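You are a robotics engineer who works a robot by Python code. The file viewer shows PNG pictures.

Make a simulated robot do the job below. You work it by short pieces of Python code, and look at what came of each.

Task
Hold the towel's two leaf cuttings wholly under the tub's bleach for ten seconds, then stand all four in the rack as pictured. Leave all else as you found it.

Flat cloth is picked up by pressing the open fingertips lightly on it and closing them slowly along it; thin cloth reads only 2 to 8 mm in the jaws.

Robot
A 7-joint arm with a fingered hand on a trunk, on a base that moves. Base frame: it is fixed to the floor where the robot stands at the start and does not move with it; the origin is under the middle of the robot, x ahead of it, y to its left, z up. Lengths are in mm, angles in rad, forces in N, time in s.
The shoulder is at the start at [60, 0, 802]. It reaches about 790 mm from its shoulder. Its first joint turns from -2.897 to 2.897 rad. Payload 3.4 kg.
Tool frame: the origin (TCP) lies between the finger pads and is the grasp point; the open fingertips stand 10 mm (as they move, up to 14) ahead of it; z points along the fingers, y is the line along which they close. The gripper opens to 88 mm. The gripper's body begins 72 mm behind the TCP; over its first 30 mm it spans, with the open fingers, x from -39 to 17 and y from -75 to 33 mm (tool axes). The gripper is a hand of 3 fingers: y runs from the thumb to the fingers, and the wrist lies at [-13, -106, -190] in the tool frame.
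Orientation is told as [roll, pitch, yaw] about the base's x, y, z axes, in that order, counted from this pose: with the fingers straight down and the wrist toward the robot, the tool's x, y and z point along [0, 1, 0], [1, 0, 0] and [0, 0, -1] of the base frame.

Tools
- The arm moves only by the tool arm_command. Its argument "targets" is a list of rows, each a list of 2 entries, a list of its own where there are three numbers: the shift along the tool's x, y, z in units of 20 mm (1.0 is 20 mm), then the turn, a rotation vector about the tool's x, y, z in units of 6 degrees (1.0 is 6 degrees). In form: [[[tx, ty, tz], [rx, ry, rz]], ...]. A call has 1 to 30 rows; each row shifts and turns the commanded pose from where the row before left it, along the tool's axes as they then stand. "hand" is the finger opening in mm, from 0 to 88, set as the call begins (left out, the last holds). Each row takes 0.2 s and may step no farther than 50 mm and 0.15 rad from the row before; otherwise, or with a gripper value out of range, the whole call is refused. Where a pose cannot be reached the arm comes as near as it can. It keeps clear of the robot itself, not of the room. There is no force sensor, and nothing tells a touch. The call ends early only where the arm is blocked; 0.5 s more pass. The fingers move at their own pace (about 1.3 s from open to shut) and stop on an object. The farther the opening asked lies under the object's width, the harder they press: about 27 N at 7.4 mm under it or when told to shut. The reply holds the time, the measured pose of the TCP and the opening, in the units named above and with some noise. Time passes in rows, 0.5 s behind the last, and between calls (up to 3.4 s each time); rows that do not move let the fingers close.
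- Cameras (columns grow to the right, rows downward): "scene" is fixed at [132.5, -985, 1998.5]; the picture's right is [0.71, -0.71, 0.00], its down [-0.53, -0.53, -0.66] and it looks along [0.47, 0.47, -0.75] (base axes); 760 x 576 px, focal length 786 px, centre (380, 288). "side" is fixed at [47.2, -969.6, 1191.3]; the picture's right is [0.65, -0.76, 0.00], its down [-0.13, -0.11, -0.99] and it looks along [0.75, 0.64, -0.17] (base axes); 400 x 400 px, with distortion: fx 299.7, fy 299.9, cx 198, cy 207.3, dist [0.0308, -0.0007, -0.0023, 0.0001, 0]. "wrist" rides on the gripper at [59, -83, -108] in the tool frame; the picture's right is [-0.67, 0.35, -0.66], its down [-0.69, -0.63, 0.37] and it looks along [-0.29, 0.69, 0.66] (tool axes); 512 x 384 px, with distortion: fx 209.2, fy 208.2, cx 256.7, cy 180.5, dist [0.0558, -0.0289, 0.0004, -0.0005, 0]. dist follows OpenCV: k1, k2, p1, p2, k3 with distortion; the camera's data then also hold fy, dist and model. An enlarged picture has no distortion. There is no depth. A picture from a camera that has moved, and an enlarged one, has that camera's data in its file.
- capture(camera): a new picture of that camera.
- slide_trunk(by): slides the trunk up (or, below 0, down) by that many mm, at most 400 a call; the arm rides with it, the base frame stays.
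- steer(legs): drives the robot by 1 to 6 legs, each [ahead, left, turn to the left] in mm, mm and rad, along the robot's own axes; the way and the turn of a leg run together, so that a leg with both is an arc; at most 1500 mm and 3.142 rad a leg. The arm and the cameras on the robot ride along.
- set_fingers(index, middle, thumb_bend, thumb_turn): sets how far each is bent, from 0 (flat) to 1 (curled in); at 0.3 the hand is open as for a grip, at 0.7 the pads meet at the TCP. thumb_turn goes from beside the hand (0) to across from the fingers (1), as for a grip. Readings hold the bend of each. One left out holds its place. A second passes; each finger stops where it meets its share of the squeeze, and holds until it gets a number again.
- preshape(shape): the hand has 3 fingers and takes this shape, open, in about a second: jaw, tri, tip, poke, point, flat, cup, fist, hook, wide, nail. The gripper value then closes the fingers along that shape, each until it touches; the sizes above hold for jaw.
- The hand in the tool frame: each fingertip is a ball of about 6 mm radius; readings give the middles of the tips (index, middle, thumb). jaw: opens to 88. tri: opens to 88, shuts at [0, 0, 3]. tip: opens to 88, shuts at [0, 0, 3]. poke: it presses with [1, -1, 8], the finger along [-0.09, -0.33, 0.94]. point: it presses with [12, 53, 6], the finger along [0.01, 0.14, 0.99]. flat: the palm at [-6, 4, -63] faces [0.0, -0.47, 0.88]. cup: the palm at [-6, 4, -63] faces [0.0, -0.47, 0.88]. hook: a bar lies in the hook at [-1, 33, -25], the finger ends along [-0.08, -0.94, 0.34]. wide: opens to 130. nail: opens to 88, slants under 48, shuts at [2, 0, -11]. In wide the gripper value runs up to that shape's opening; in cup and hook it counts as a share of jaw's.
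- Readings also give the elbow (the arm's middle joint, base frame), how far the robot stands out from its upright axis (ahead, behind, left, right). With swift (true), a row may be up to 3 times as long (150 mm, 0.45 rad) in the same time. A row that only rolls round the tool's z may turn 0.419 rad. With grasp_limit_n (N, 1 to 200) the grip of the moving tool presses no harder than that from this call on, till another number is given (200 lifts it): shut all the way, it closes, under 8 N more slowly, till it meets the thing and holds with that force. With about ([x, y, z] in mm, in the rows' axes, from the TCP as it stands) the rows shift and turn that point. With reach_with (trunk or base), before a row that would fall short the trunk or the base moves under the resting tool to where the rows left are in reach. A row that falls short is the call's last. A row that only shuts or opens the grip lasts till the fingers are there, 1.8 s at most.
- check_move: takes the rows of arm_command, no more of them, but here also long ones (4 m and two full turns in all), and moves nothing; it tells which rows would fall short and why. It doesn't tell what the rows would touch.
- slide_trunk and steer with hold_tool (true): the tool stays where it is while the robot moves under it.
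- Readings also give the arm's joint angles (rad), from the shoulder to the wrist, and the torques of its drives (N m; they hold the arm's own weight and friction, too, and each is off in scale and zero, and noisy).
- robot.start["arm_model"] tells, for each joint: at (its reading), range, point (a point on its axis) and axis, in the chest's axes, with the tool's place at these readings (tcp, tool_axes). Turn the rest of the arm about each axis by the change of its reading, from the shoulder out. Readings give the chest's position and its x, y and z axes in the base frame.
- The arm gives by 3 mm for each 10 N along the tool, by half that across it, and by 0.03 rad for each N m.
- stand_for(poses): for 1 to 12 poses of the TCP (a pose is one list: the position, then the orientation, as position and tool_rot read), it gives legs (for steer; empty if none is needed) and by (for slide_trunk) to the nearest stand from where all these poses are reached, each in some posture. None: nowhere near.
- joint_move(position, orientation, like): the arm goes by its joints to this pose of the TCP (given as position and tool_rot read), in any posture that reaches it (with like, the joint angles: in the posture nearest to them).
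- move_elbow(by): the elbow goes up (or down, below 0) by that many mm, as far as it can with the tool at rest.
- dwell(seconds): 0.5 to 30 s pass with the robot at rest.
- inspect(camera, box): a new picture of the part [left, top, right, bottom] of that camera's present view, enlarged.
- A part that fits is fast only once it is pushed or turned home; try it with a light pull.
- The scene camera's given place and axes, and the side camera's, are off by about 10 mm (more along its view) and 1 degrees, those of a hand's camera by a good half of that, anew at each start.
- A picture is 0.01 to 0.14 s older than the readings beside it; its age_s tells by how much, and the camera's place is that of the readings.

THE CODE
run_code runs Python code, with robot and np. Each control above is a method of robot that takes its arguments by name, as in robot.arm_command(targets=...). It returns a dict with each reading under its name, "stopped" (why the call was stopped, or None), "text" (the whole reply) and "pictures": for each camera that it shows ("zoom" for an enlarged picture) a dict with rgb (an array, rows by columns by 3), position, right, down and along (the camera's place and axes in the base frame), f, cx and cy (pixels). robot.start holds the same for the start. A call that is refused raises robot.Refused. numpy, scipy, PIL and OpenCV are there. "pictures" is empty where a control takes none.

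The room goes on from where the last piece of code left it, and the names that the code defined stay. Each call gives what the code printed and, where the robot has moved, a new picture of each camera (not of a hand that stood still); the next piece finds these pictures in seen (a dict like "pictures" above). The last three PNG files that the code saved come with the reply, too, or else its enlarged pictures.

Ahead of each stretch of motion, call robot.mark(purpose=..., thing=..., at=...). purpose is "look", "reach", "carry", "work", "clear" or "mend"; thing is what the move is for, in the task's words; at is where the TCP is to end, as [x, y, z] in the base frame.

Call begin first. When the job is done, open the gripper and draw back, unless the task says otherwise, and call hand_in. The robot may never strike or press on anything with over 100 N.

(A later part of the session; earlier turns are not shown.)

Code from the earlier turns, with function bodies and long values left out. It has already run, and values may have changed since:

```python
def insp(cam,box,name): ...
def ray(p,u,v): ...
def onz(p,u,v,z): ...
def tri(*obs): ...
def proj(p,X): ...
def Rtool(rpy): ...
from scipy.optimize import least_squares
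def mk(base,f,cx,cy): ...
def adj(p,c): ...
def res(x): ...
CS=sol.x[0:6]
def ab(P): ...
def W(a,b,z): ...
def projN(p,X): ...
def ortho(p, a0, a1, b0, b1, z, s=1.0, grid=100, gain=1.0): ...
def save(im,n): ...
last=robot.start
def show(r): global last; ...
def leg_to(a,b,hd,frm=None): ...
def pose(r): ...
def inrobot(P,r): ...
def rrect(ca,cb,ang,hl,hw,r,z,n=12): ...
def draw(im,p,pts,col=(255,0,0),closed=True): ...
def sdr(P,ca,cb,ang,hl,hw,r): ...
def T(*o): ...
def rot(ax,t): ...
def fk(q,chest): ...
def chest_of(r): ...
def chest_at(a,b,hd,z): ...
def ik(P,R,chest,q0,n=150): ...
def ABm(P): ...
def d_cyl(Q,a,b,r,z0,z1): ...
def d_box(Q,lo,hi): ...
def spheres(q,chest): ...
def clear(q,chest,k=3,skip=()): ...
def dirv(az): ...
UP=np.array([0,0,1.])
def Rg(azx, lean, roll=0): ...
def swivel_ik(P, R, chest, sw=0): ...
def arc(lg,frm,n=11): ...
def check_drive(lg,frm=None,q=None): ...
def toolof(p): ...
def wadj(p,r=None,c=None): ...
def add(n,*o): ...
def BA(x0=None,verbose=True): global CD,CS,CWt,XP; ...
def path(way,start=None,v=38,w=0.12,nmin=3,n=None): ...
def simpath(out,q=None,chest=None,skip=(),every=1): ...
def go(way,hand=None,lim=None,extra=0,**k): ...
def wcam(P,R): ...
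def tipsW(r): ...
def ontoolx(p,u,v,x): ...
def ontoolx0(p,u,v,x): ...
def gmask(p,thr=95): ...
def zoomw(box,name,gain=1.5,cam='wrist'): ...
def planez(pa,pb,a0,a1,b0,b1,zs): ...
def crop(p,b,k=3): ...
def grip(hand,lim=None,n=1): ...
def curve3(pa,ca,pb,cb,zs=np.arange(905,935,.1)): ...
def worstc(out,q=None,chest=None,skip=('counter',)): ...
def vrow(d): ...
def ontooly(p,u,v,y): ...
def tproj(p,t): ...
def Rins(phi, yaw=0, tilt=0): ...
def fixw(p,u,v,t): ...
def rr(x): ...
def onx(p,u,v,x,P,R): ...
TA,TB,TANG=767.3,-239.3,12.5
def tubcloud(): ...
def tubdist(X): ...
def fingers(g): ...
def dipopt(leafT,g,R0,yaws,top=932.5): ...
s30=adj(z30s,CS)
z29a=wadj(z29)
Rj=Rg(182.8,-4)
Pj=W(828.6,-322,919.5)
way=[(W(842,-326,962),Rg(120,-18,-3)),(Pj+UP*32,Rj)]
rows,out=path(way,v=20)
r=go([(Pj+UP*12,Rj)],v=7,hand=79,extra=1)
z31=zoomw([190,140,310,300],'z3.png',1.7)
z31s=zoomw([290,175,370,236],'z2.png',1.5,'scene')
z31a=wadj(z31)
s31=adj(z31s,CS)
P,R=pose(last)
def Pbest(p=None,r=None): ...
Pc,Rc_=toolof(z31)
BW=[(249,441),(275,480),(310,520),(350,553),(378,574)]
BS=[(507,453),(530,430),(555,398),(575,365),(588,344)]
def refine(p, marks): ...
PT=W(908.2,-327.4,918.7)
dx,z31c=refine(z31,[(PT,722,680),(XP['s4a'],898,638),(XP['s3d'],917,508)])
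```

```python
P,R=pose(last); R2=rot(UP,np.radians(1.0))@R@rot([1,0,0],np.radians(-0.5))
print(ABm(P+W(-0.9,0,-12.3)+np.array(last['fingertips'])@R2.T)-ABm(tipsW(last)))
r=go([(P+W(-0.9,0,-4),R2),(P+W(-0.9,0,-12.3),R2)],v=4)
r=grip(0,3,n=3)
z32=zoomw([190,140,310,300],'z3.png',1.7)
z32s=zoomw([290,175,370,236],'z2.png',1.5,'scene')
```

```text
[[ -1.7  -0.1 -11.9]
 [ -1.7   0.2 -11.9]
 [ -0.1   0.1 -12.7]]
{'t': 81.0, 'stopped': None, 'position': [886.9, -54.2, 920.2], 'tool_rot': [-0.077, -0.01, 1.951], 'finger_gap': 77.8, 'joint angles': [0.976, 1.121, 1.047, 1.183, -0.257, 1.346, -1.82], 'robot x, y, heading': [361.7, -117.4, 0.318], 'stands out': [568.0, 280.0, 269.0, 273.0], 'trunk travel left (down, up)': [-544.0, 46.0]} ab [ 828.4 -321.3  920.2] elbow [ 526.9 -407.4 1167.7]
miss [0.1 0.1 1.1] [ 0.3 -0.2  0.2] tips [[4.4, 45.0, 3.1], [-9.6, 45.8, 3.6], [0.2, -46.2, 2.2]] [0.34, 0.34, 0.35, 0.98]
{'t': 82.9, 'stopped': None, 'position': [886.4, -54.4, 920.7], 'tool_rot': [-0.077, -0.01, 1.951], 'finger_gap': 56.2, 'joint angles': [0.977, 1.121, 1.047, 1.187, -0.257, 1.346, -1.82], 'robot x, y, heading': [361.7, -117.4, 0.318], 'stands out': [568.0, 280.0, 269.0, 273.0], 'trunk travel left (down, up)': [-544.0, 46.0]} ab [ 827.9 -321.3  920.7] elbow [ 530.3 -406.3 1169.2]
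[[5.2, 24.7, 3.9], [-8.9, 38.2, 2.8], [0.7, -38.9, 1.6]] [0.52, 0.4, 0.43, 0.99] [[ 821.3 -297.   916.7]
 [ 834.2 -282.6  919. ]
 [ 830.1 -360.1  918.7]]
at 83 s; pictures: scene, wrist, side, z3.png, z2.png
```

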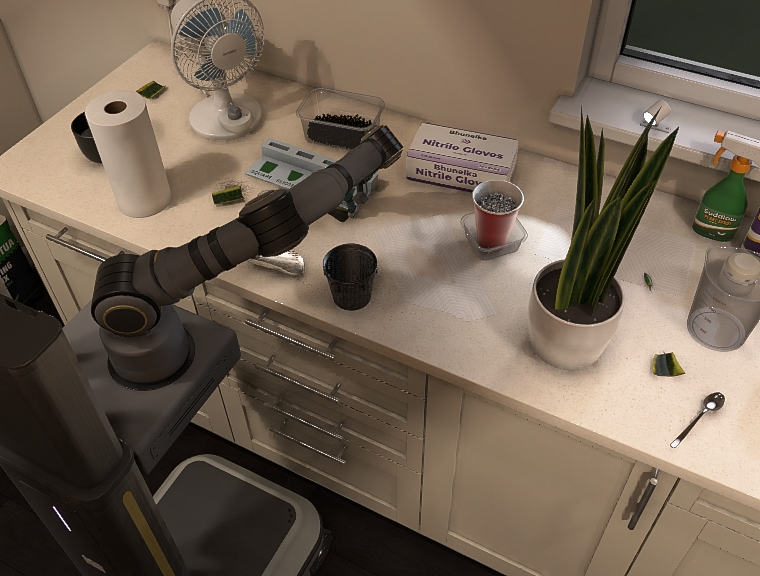

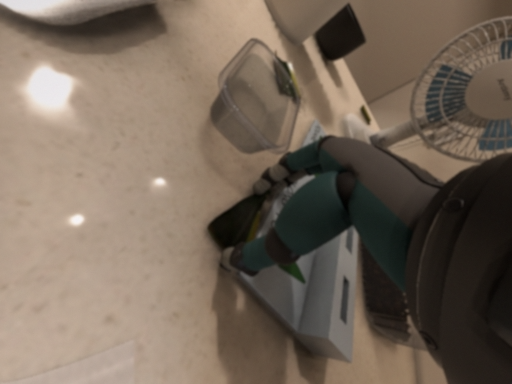

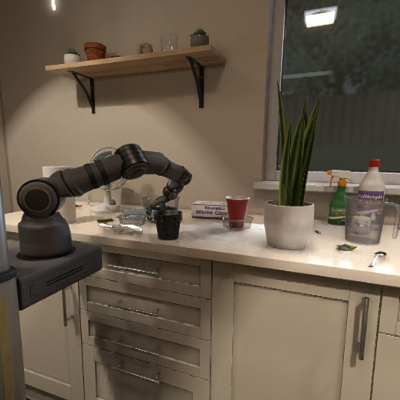

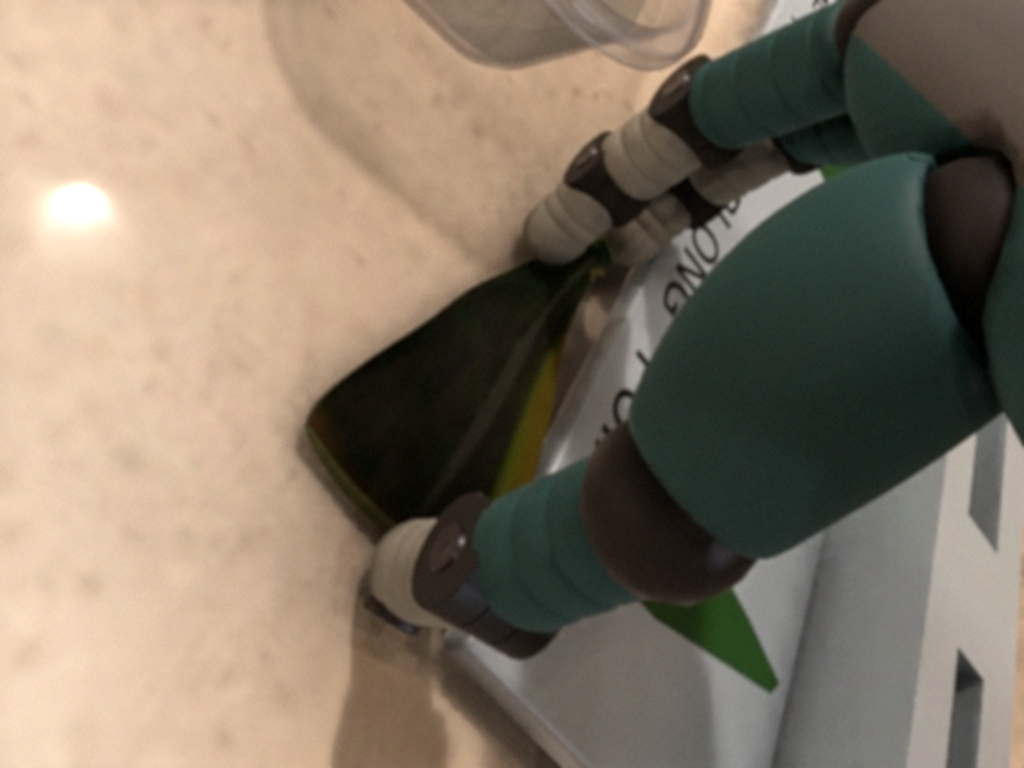

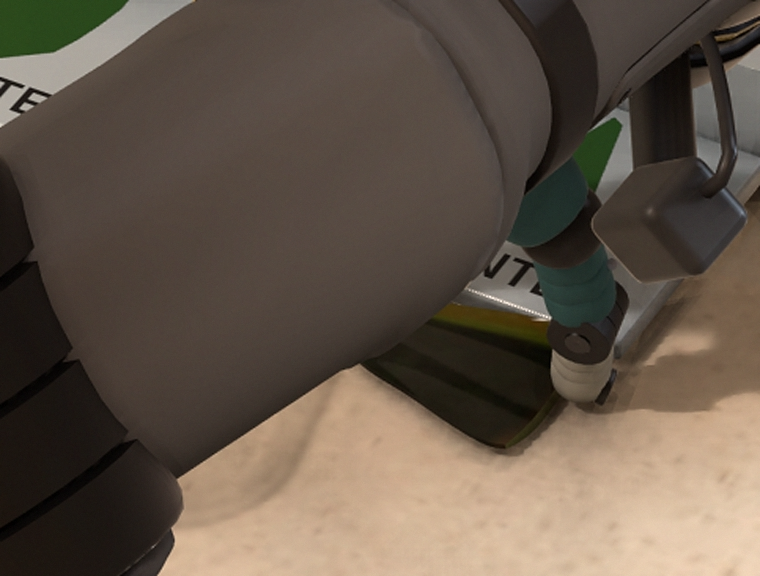

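```python
P,R=pose(last); R2=R@rot([0,1,0],np.radians(6.5))
print(ABm(P+W(0,0,-2.1)+np.array(last['fingertips'])@R2.T))
r=go([(P+W(0,0,-2.1),R2)],n=3)
print(ABm(tipsW(r)),ab(Pbest()))
z33=zoomw([190,140,310,300],'z3.png',1.7)
```

```text
[[ 820.8 -297.   915.1]
 [ 833.9 -282.6  915.9]
 [ 829.9 -360.2  916.6]]
{'t': 84.2, 'stopped': None, 'position': [887.3, -53.5, 921.4], 'tool_rot': [0.037, -0.014, 1.95], 'finger_gap': 46.9, 'joint angles': [0.869, 1.164, 1.002, 1.03, -0.262, 1.485, -1.758], 'robot x, y, heading': [361.7, -117.4, 0.318], 'stands out': [589.0, 280.0, 269.0, 273.0], 'trunk travel left (down, up)': [-544.0, 46.0]} ab [ 829.  -320.7  921.4] elbow [ 547.7 -388.2 1158.1]
miss [1.1 0.6 2.8] [ 0.2  0.1 -0.1] tips [[6.5, 13.3, 4.7], [-8.9, 38.2, 2.8], [0.0, -40.4, 2.3]] [0.61, 0.4, 0.42, 0.99]
[[ 821.4 -307.9  917.1]
 [ 835.1 -282.   918.8]
 [ 831.8 -361.   918.5]] [ 828.  -319.8  920.9]
at 84 s; pictures: scene, wrist, side, z3.png
```

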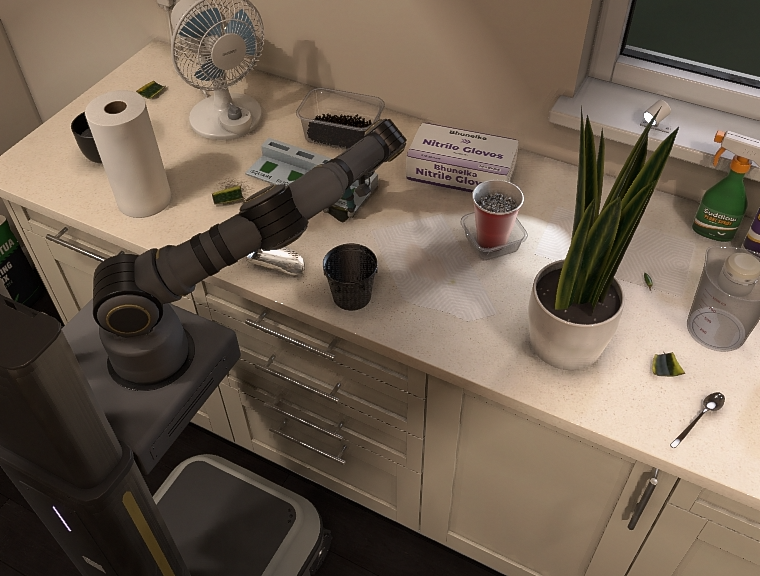

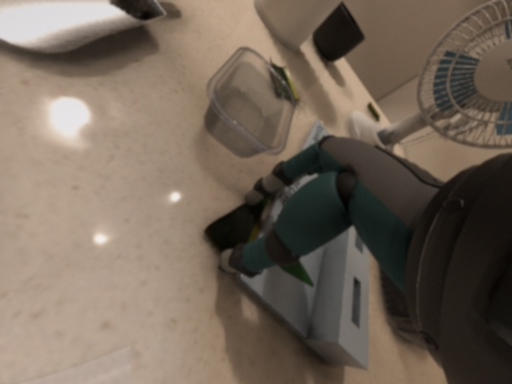

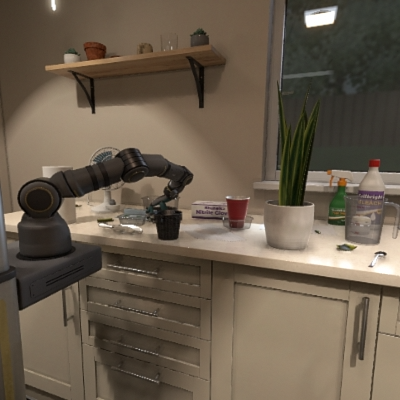

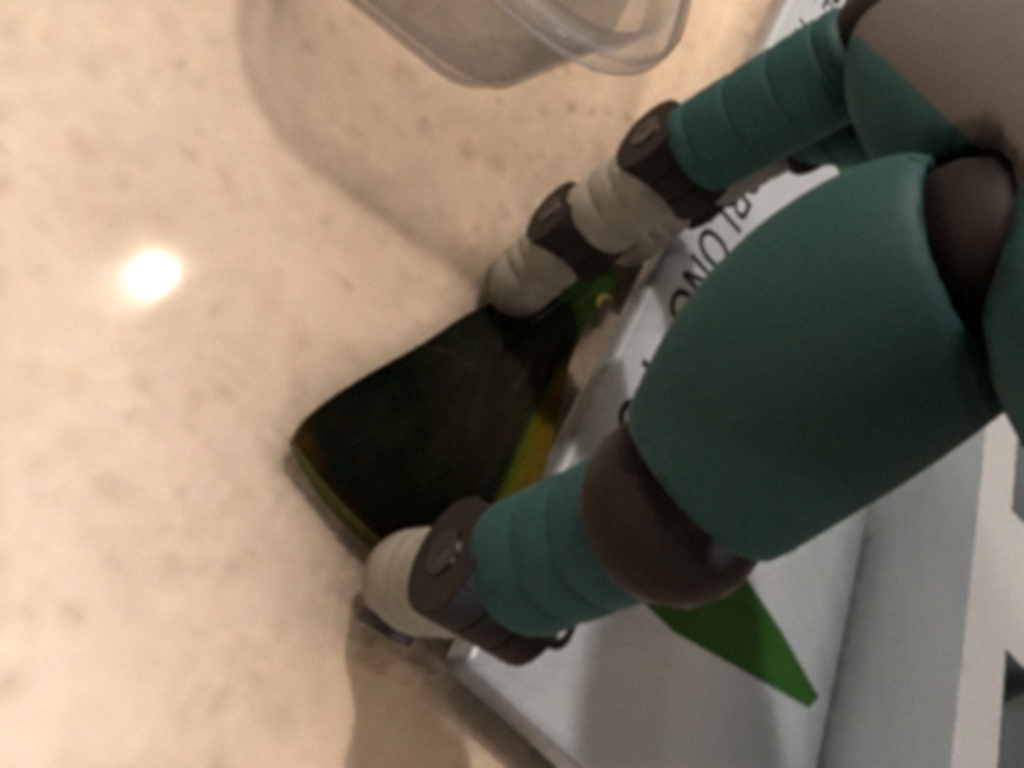

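```python
r=show(robot.set_fingers(index=0.42,middle=0.6,thumb_bend=0.6)); print(r['fingertips'],r['bend'],ABm(tipsW(r)),ab(Pbest()),r['joint torques'])
z34=zoomw([190,140,310,300],'z3.png',1.7)
```

```text
{'t': 85.2, 'stopped': None, 'position': [885.0, -54.2, 921.5], 'tool_rot': [0.039, -0.012, 1.949], 'finger_gap': 37.6, 'joint angles': [0.869, 1.164, 1.0, 1.028, -0.262, 1.487, -1.759], 'robot x, y, heading': [361.7, -117.4, 0.318], 'stands out': [589.0, 280.0, 269.0, 273.0], 'trunk travel left (down, up)': [-544.0, 46.0]} ab [ 826.6 -320.7  921.5] elbow [ 549.6 -391.7 1157.4]
[[5.7, 13.4, 4.9], [-10.2, 35.4, 2.7], [0.9, -38.7, 1.4]] [0.6, 0.42, 0.44, 0.99] [[ 819.8 -307.7  917. ]
 [ 834.2 -284.7  918.8]
 [ 828.4 -359.4  919.7]] [ 826.7 -320.5  920.9] [-1.33, -12.66, 2.96, -1.88, -0.12, -0.97, -0.18]
at 85 s; pictures: scene, wrist, side, z3.png
```

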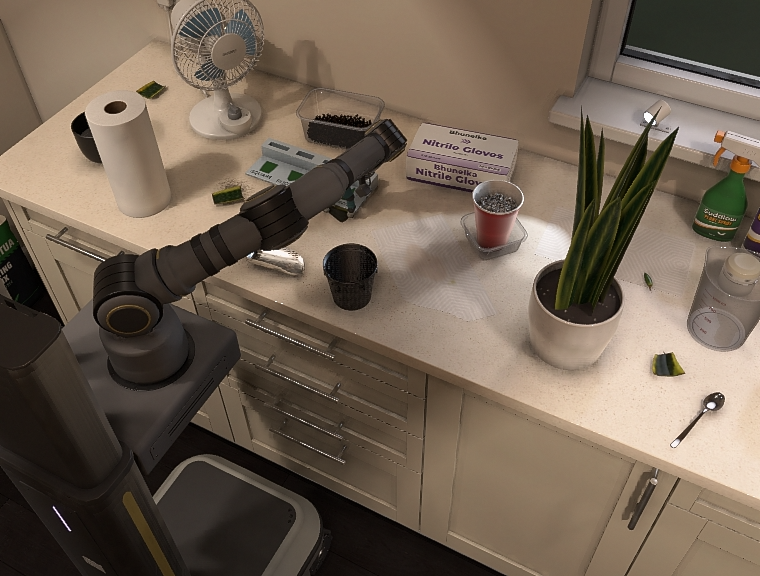

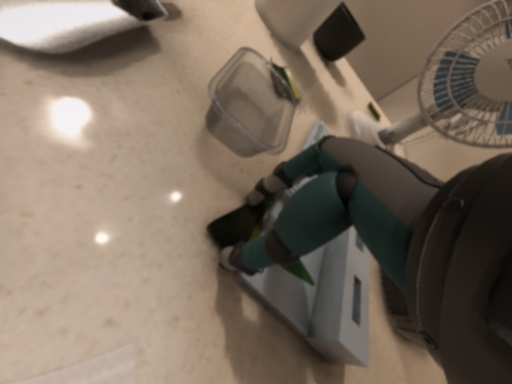

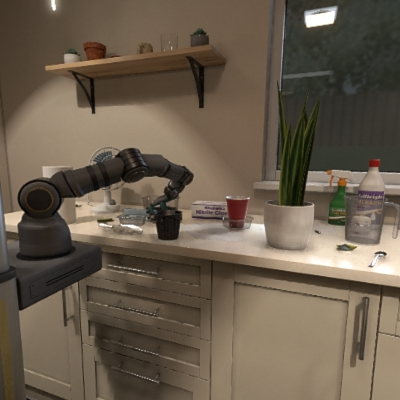

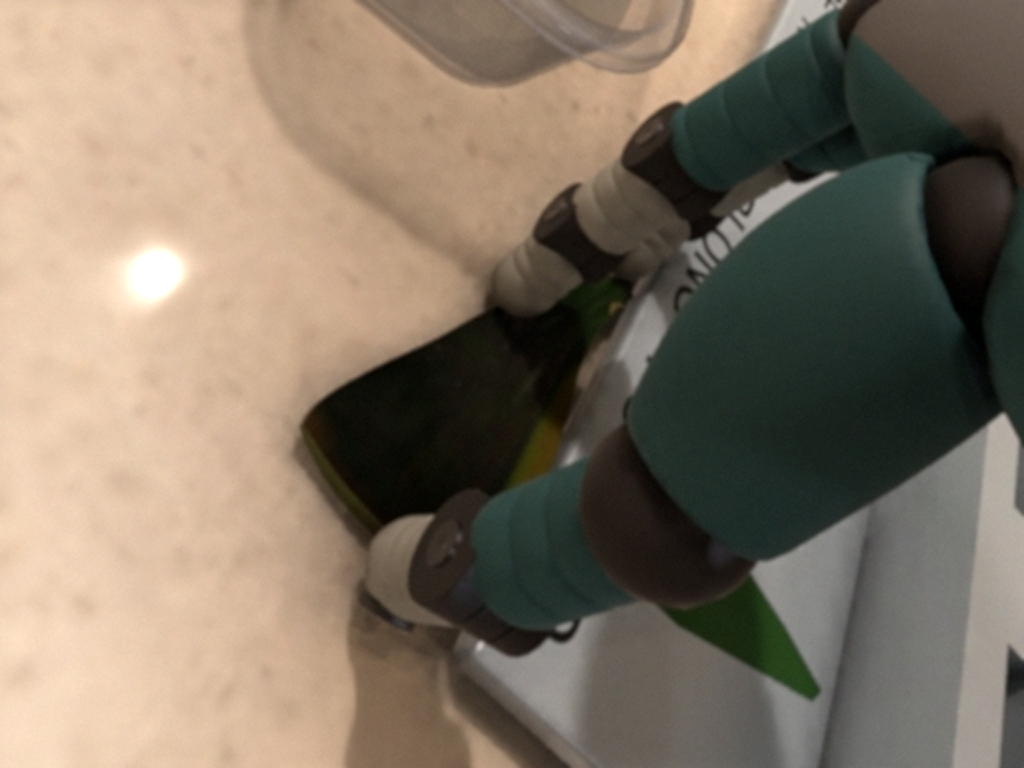

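```python
robot.mark(purpose='mend',thing='pointed leaf cutting',at=W(811,-327,921.5).tolist())
P,R=pose(last)
rows=[[(R.T@W(*d)/20).tolist(),[0,0,0]] for d in ((0,0,3.0),(-1.5,0,0.3),(-4,-1.5,0),(-5,-2,0),(-4,-2,0),(-1.5,-0.5,0))]
r=show(robot.arm_command(targets=rows)); print(r['fingertips'],r['bend'],ABm(tipsW(r)),ab(Pbest()),r['joint torques'])
z35=zoomw([190,140,310,300],'z3.png',1.7)
z35s=zoomw([290,175,370,236],'z2.png',1.5,'scene')
```

```text
{'t': 87.1, 'stopped': None, 'position': [873.7, -65.1, 922.2], 'tool_rot': [0.039, -0.011, 1.948], 'finger_gap': 44.1, 'joint angles': [0.944, 1.121, 1.009, 1.134, -0.251, 1.452, -1.77], 'robot x, y, heading': [361.7, -117.4, 0.318], 'stands out': [574.0, 280.0, 269.0, 273.0], 'trunk travel left (down, up)': [-544.0, 46.0]} ab [ 812.5 -327.7  922.2] elbow [ 532.3 -401.2 1164. ]
[[5.9, 24.1, 6.0], [-10.1, 34.2, 3.2], [0.8, -34.9, 2.7]] [0.51, 0.44, 0.48, 0.99] [[ 804.8 -304.   916.7]
 [ 820.2 -292.8  919. ]
 [ 814.  -362.5  919.1]] [ 812.3 -327.7  921.9] [-0.6, -16.18, 4.23, -2.35, 0.46, 0.13, 0.02]
at 87 s; pictures: scene, wrist, side, z3.png, z2.png
```

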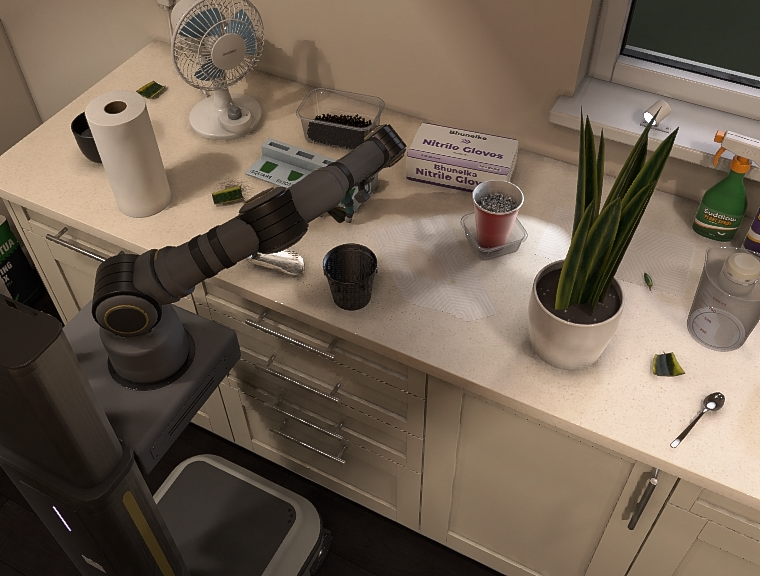

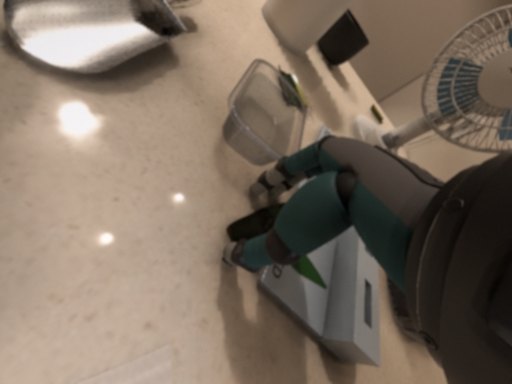

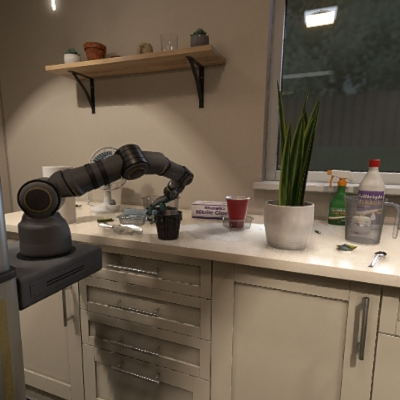

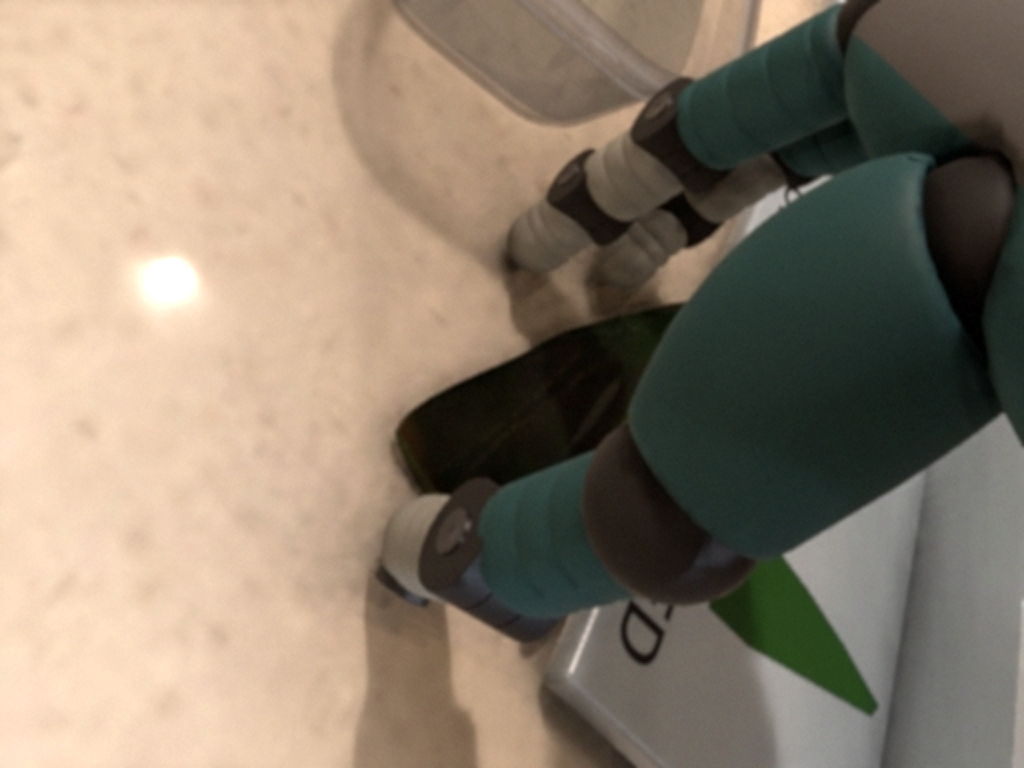

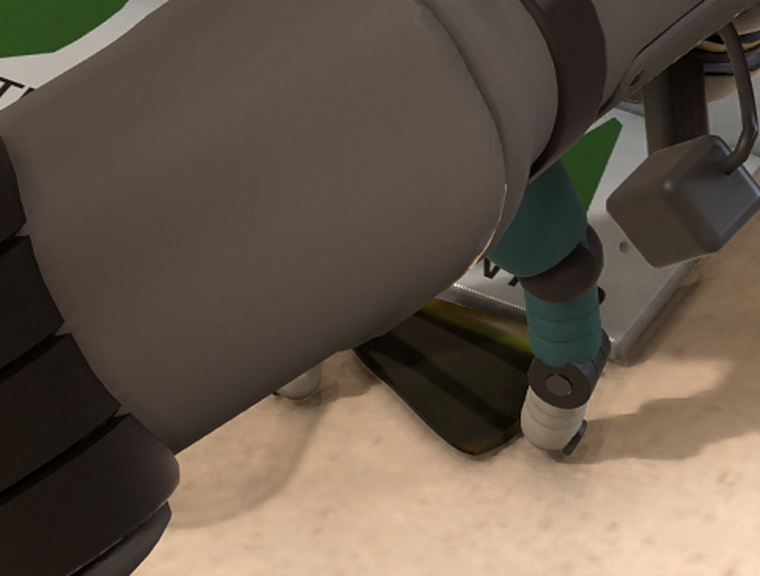

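```python
P,R=pose(last)
Rb=Rg(82,-14); Pb=W(824,-330,948)
way=[(P+W(4,-3,24),R),(Pb,Rb)]
rows,out=path(way,v=20); simpath(out,every=3,skip=('counter',))
r=go(way,v=20,hand=60,lim=5)
r=show(robot.preshape(shape='tip')); print(r['fingertips'])
z36=zoomw([170,140,310,300],'z3.png',1.7)
z36s=zoomw([290,175,370,236],'z2.png',1.5,'scene')
```

```text
0 [ 814. -329.  932.] err 0 0.0 [0.93, 1.11, 1.01, 1.11, -0.25, 1.48, -1.76] [(4, 'tub', 23), (72, 'blackpot', 19)]
3 [ 819. -331.  947.] err 0 0.0 [1.03, 1.0, 1.03, 1.27, -0.19, 1.28, -1.6] [(22, 'tub', 23), (73, 'blackpot', 19)]
6 [ 821. -331.  947.] err 0 0.0 [1.15, 0.83, 1.02, 1.54, -0.13, 0.93, -1.36] [(33, 'tub', 23), (61, 'rack', 23)]
9 [ 823. -331.  948.] err 0 0.0 [1.18, 0.63, 0.97, 1.76, -0.08, 0.6, -1.08] [(44, 'tub', 23), (49, 'rack', 23)]
12 [ 824. -330.  948.] err 0 0.0 [0.99, 0.41, 0.76, 1.92, -0.09, 0.34, -0.67] [(39, 'tub', 22), (42, 'rack', 23)]
15 [ 824. -330.  948.] err 0 0.0 [0.31, 0.28, 0.1, 2.0, -0.45, 0.23, 0.14] [(29, 'tub', 22), (41, 'rack', 23)]
17 [ 824. -330.  948.] err 0 0.0 [0.05, 0.28, -0.13, 2.0, -0.64, 0.25, 0.48] [(26, 'tub', 22), (41, 'rack', 23)]
{'t': 91.3, 'stopped': None, 'position': [885.7, -63.3, 947.6], 'tool_rot': [-0.241, 0.005, 0.166], 'finger_gap': 60.6, 'joint angles': [0.068, 0.283, -0.115, 1.998, -0.639, 0.255, 0.475], 'robot x, y, heading': [361.7, -117.4, 0.318], 'stands out': [576.0, 280.0, 269.0, 273.0], 'trunk travel left (down, up)': [-544.0, 46.0]} ab [ 824.5 -329.6  947.6] elbow [ 474.6 -232.  1315. ]
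miss [ 0.5  0.4 -0.4] [ 0.1  0.3 -0.2] tips [[5.0, 35.9, 2.9], [-9.6, 35.8, 4.5], [-0.8, -36.9, 3.1]] [0.43, 0.43, 0.42, 0.99]
{'t': 92.2, 'stopped': None, 'position': [885.7, -63.0, 947.6], 'tool_rot': [-0.243, 0.005, 0.168], 'finger_gap': 77.7, 'joint angles': [0.066, 0.283, -0.115, 1.998, -0.641, 0.255, 0.476], 'robot x, y, heading': [361.7, -117.4, 0.318], 'stands out': [572.0, 280.0, 269.0, 273.0], 'trunk travel left (down, up)': [-544.0, 46.0]} ab [ 824.6 -329.3  947.6] elbow [ 474.6 -232.  1315. ]
[[-0.2, 49.0, 2.1], [-6.9, -3.6, -37.4], [-0.4, -49.8, 0.6]]
at 93 s; pictures: scene, wrist, side, z3.png, z2.png
```

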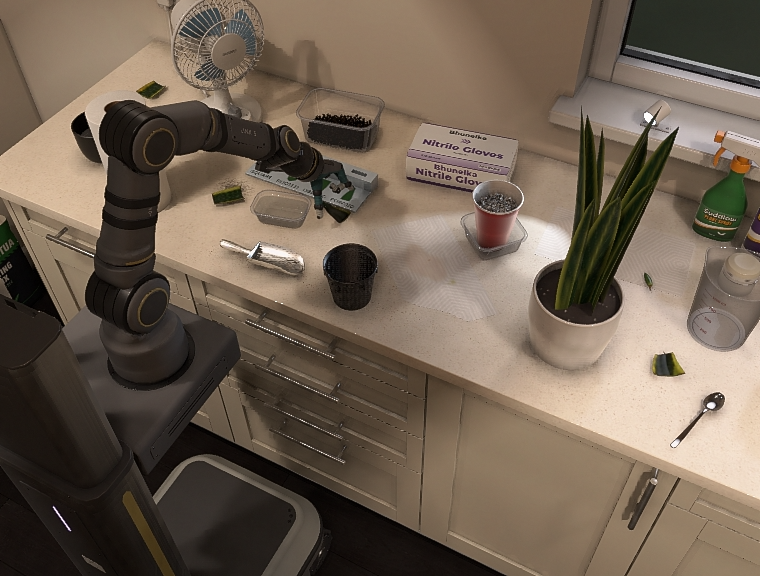

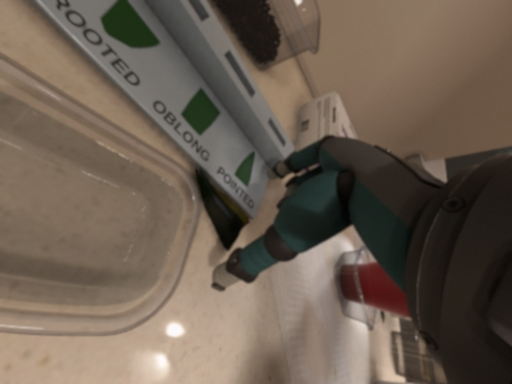

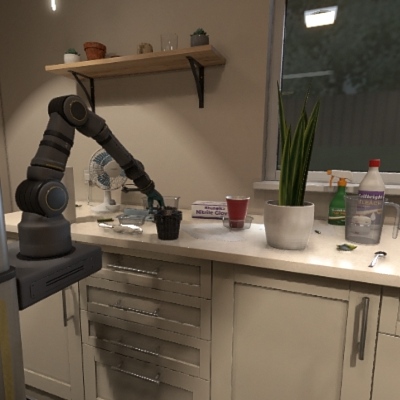

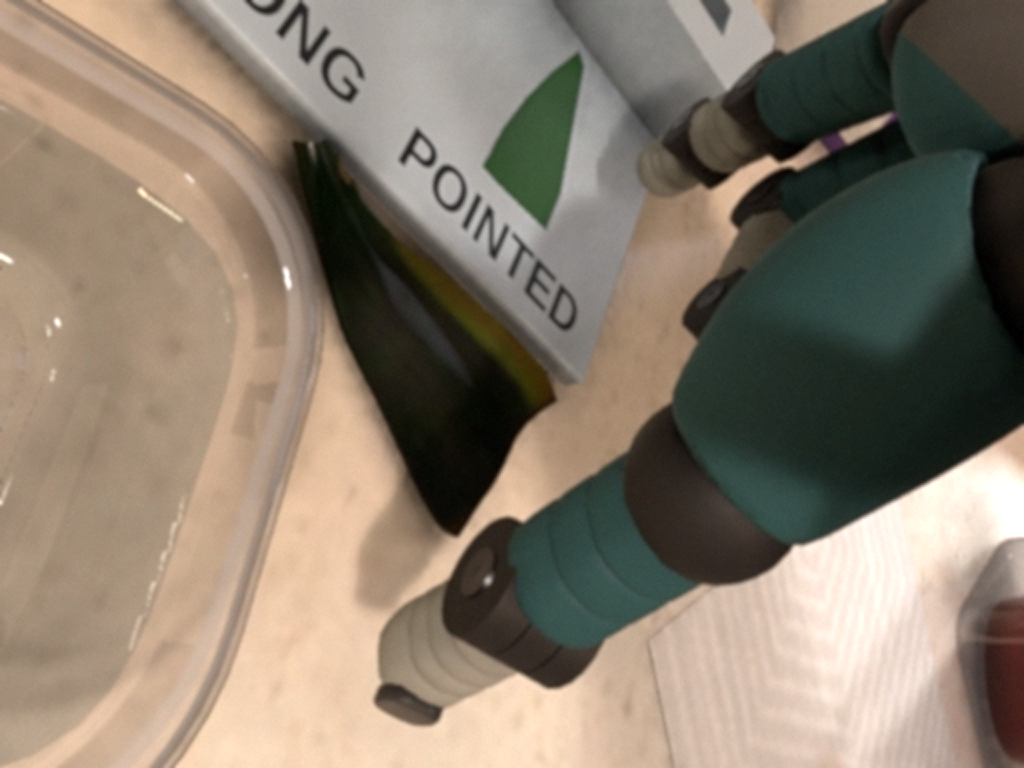

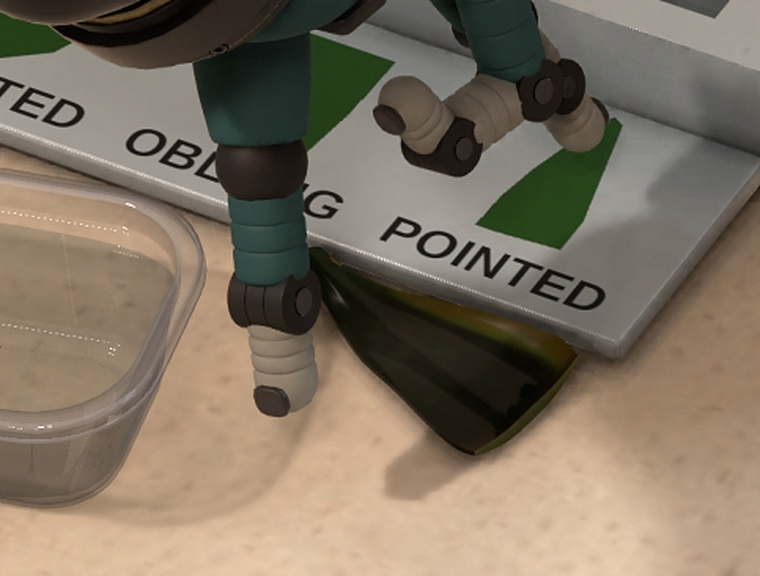

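```python
ZC=910.7
z36a=wadj(z36); s36=adj(z36s,CS)
dx,z36c=refine(z36,[(PT,580,53),(onz(s36,476,223,918.7),484,167),(onz(s36,561,249,918.7),546,229)])
print('bR',T((z36c,556,399),(s36,578,355)),'bL',T((z36c,456,535),(s36,474,455)))
RW=[(556,399),(530,355),(490,318),(450,280),(410,247),(370,210),(326,140)]; RZ=[920,919.3,918.2,917.3,916.7,916.5,917]
LW=[(456,535),(430,505),(400,450),(370,390),(340,325),(318,240),(293,143)]
print(np.array([ab(onz(z36c,u,v,z)) for (u,v),z in zip(RW,RZ)])); print(np.array([ab(onz(z36c,u,v,913.8)) for u,v in LW]))
print([ab(onz(z36c,u,v,918.2)) for u,v in ((300,100),(450,250),(570,372))],[ab(onz(z36c,u,v,911.5)) for u,v in ((250,80),(400,228),(555,372))])
print(ab(Pbest(z36)),ab(toolof(z36)[0]+dx))
save(np.hstack([ortho(s36,790,860,-375,-275,917,7,grid=10,gain=1.5),ortho(z36c,790,860,-375,-275,917,7,grid=10,gain=1.7)]),'o1.png')
zT4=zoomw([245,180,320,237],'z1.png',1.0,'scene')
I=zT4['rgb'].copy(); p=adj(zT4,CS); draw(I,p,rrect(TA,TB,TANG,58.7,39,25.5,946)); save(I,'z1.png')
```

```text
shift [ 0.9  1.5 -0.3] res [ 0.2  0.2 -0.3 -0.5 -0.   0.1]
bR (array([ 837.4, -356.9,  918. ]), [0.0, 0.0]) bL (array([ 805.1, -349.6,  912.9]), [0.3, 0.3])
[[ 835.9 -354.9  920. ]
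 [ 839.4 -345.1  919.3]
 [ 839.7 -333.5  918.2]
 [ 840.1 -322.2  917.3]
 [ 839.4 -312.   916.7]
 [ 839.2 -301.7  916.5]
 [ 842.5 -288.1  917. ]]
[[ 805.  -349.1  913.8]
 [ 806.4 -341.   913.8]
 [ 810.6 -330.3  913.8]
 [ 815.4 -319.6  913.8]
 [ 820.8 -308.7  913.8]
 [ 829.7 -297.6  913.8]
 [ 839.8 -285.   913.8]]
[array([ 843.5, -280.2,  918.2]), array([ 844.1, -318.8,  918.2]), array([ 844.3, -357.9,  918.2])] [array([ 844.3, -274.1,  911.5]), array([ 844.7, -311.6,  911.5]), array([ 846.7, -360.5,  911.5])]
[ 824.6 -329.5  947.3] [ 825.7 -328.8  947.1]
at 93 s; pictures: o1.png, z1.png
```

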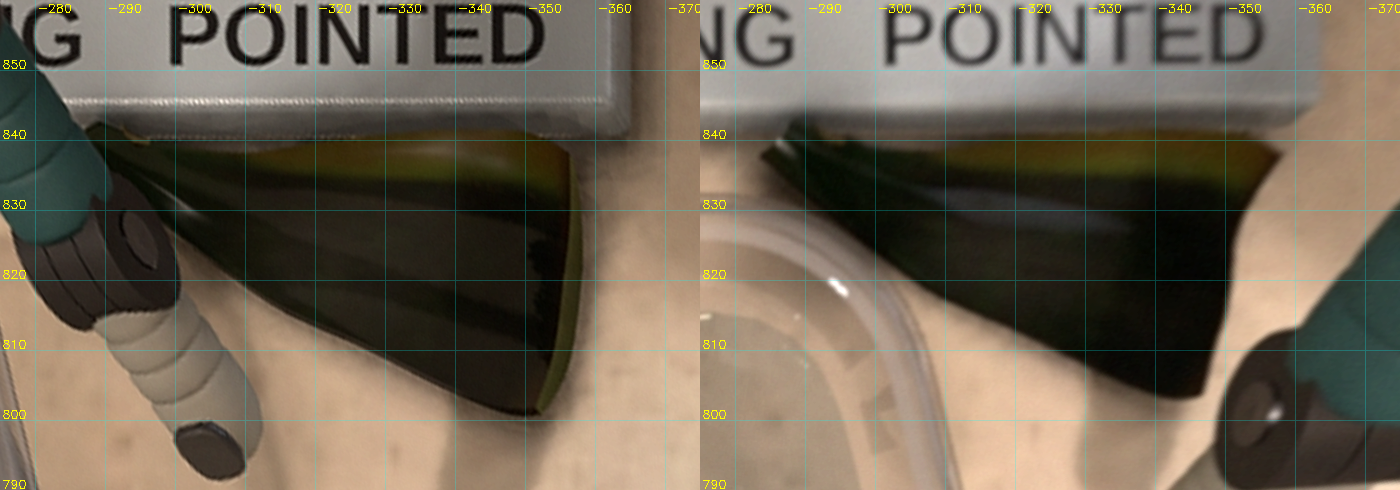

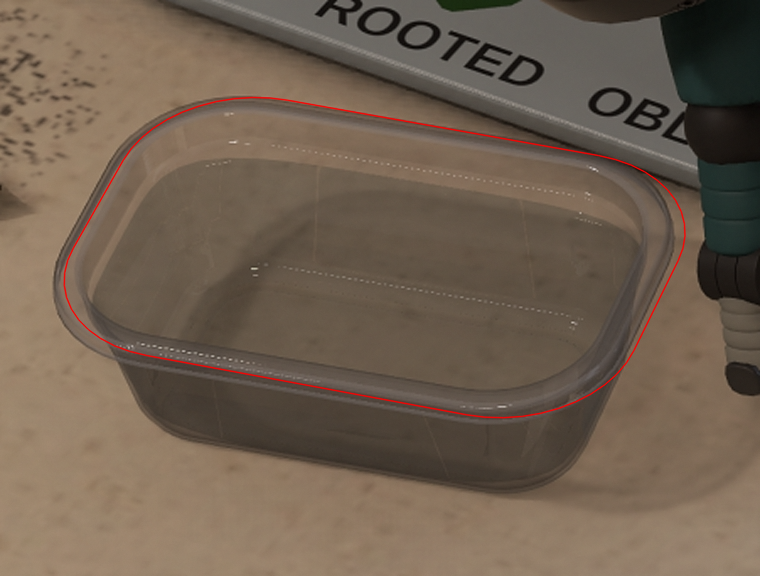

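```python
ps=robot.capture(camera='scene')['pictures']['scene']
from PIL import Image
Image.fromarray(ps['rgb']).resize((1520,1152),Image.LANCZOS).save('a1.png')
pd=robot.capture(camera='side')['pictures']['side']
Image.fromarray(pd['rgb']).resize((1000,1000),Image.LANCZOS).save('a2.png')
pw=robot.capture(camera='wrist')['pictures']['wrist']
Image.fromarray(pw['rgb']).resize((1024,768),Image.LANCZOS).save('a3.png')
print(last['text'])
```

```text
t: 92.2
position: [885.7, -63.0, 947.6]
tool_rot: [-0.243, 0.005, 0.168]
finger_gap: 77.7
shape: tip
bend: [0.32, 0.91, 0.34, 0.98]
fingertips: [[-0.2, 49.0, 2.1], [-6.9, -3.6, -37.4], [-0.4, -49.8, 0.6]]
joint angles: [0.066, 0.283, -0.115, 1.998, -0.641, 0.255, 0.476]
joint torques: [-0.57, -11.28, 0.07, -4.33, -0.02, -0.45, 0.01]
elbow: [522.7, -76.7, 1315.0]
trunk travel left (down, up): [-544.0, 46.0]
robot x, y, heading: [361.7, -117.4, 0.318]
stands out: [572.0, 280.0, 269.0, 273.0]
chest position: [359.2, -119.7, 1069.9]
chest axes: [[0.9495, 0.3137, 0.0003], [-0.3137, 0.9495, -0.0004], [-0.0004, 0.0003, 1.0]]
at 93 s; pictures: a1.png, a2.png, a3.png
```

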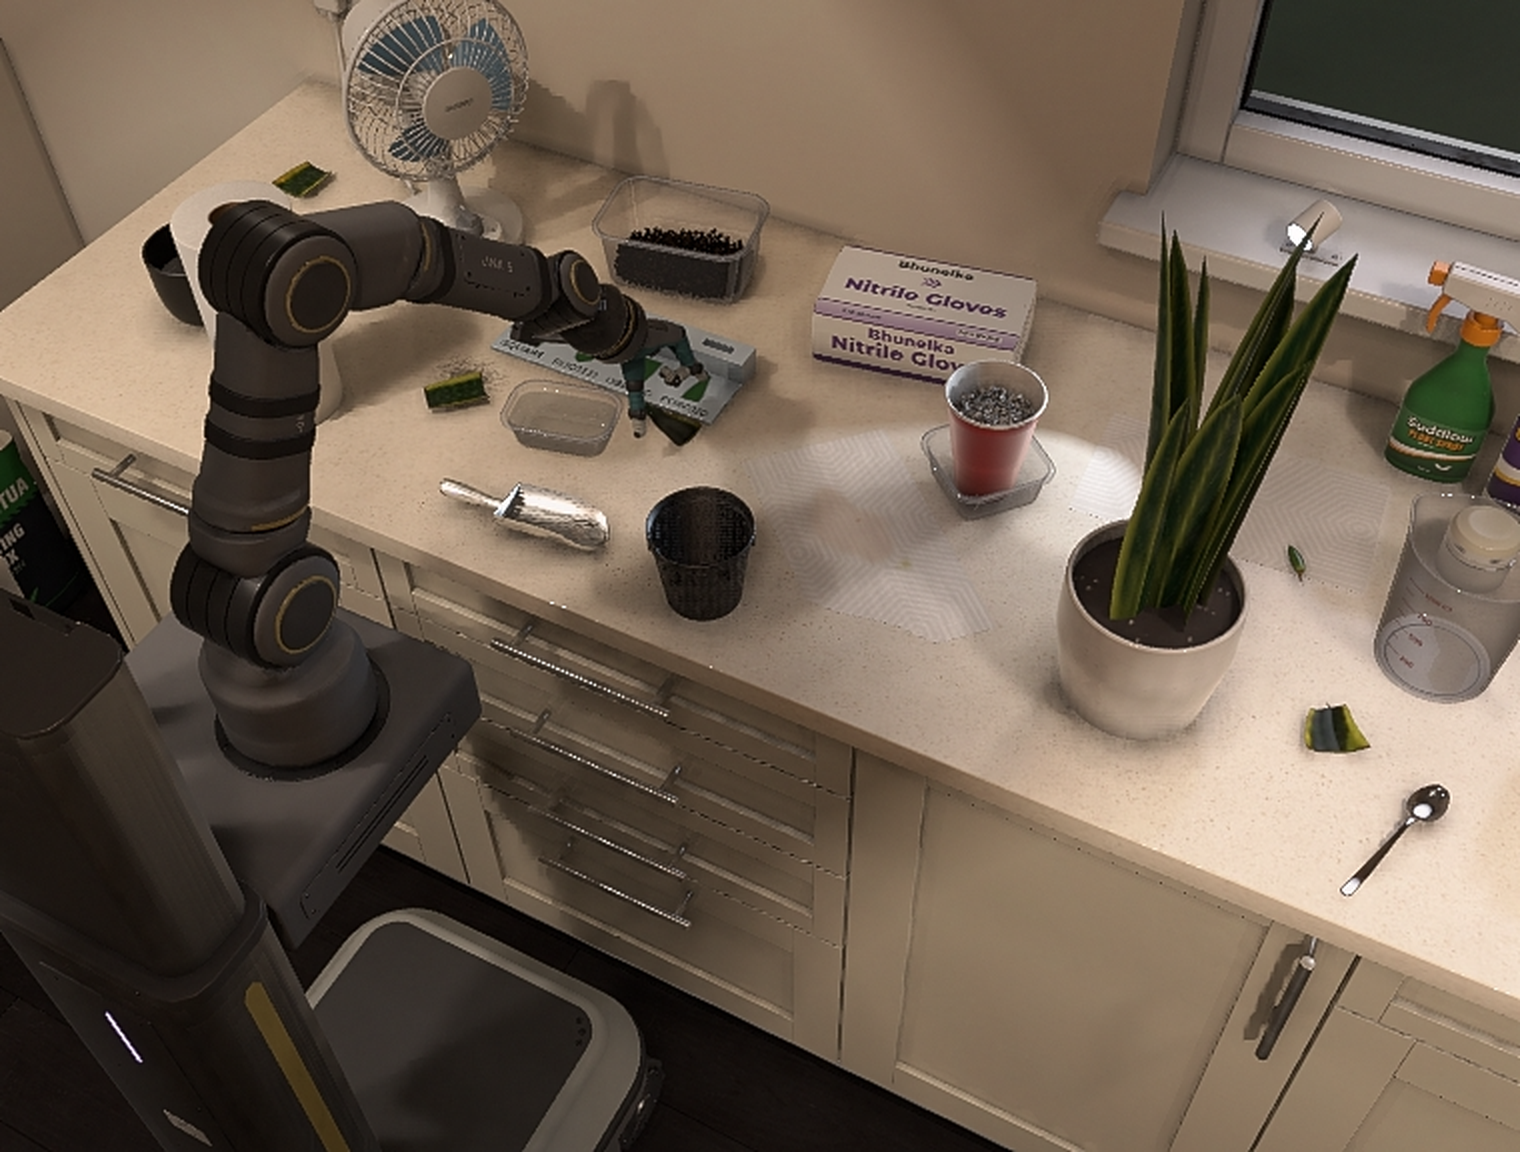

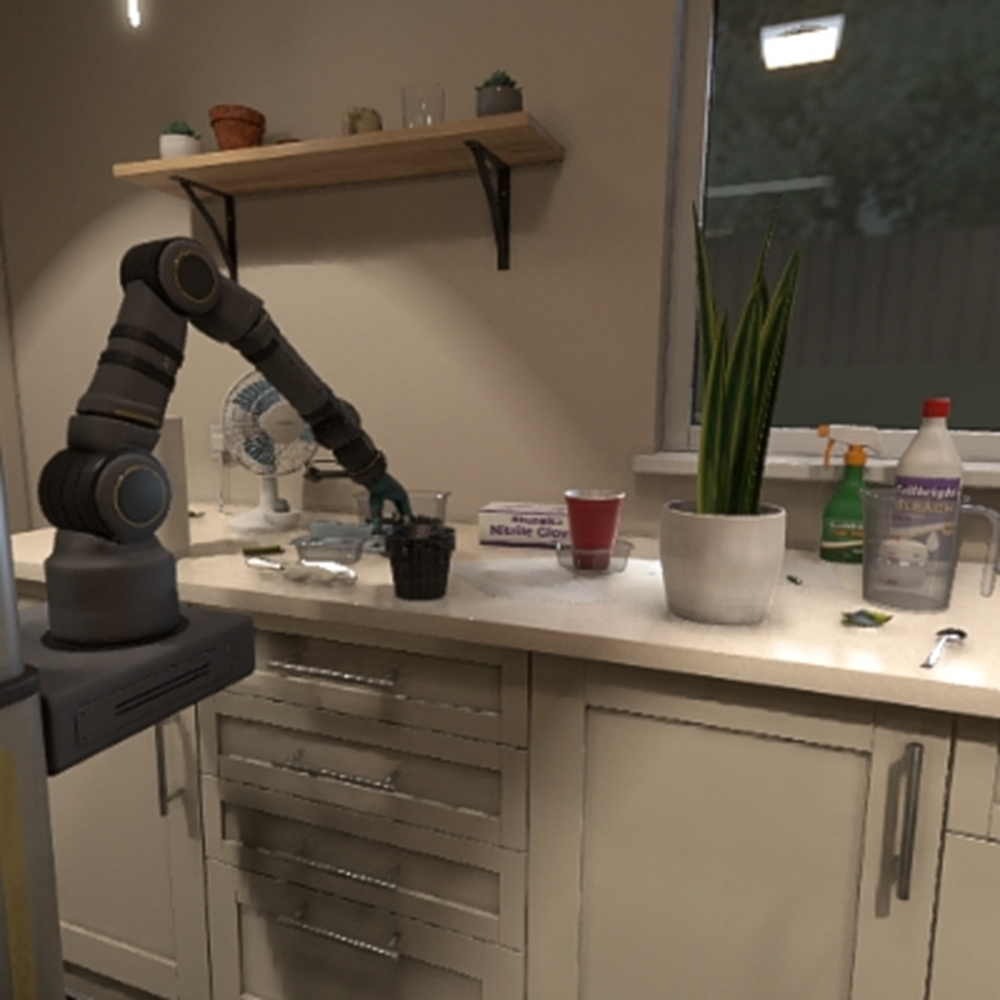

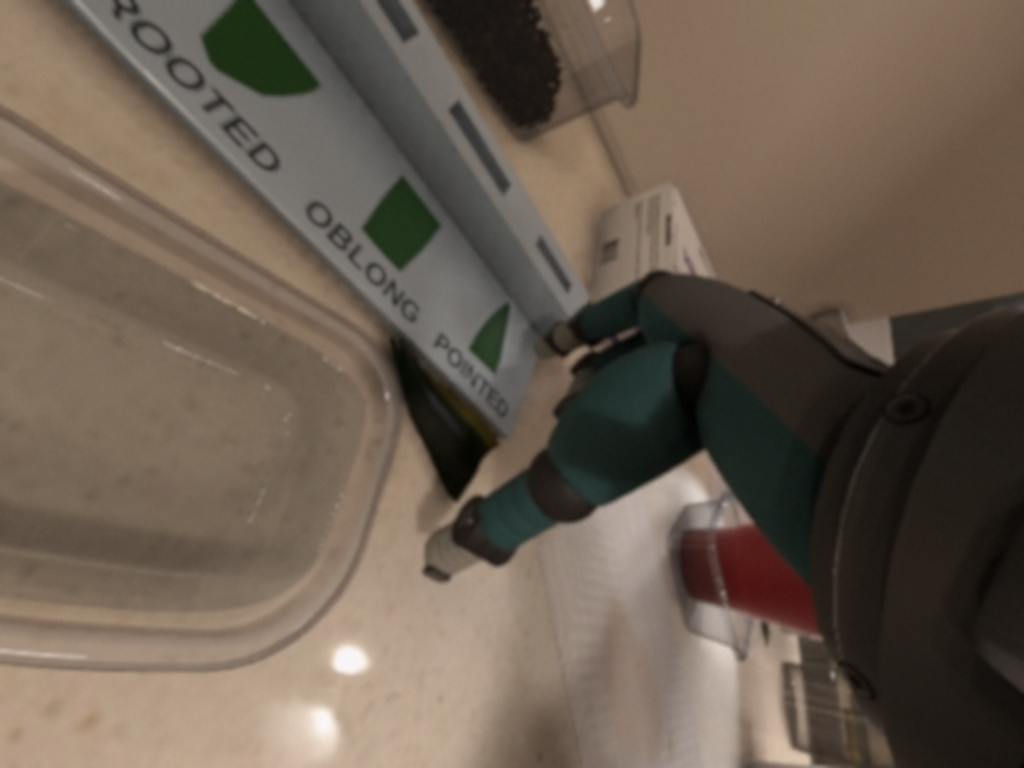

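```python
p0=robot.start['pictures']['scene']
Image.fromarray(p0['rgb']).resize((1520,1152),Image.LANCZOS).save('a1.png')
Image.fromarray(p0['rgb'][170:400,340:760]).resize((1680,920),Image.LANCZOS).save('a2.png')
p1=robot.start['pictures']['side']
Image.fromarray(p1['rgb'][170:290,130:400]).resize((1620,720),Image.LANCZOS).save('a3.png')
print(robot.start['text'])
```

```text
t: 0.0
position: [458.1, 78.9, 1060.8]
tool_rot: [0.0, 0.0, 0.0]
finger_gap: 87.5
shape: jaw
bend: [0.3, 0.3, 0.3, 0.97]
fingertips: [[5.4, 49.2, 1.7], [-9.1, 49.5, 3.5], [0.2, -50.3, 1.2]]
joint angles: [-0.15, 0.073, 0.08, 0.951, -0.143, 1.485, 0.194]
joint torques: [-0.39, -8.47, 0.3, -3.96, -0.04, -0.61, 0.06]
elbow: [111.1, 9.2, 1060.7]
trunk travel left (down, up): [-275.0, 315.0]
robot x, y, heading: [1.3, -2.3, -0.004]
stands out: [522.0, 245.0, 241.0, 237.0]
chest position: [-0.6, -0.1, 801.1]
chest axes: [[1.0, 0.0, 0.0004], [0.0, 1.0, -0.0006], [-0.0004, 0.0006, 1.0]]
at 93 s; pictures: a1.png, a2.png, a3.png
```

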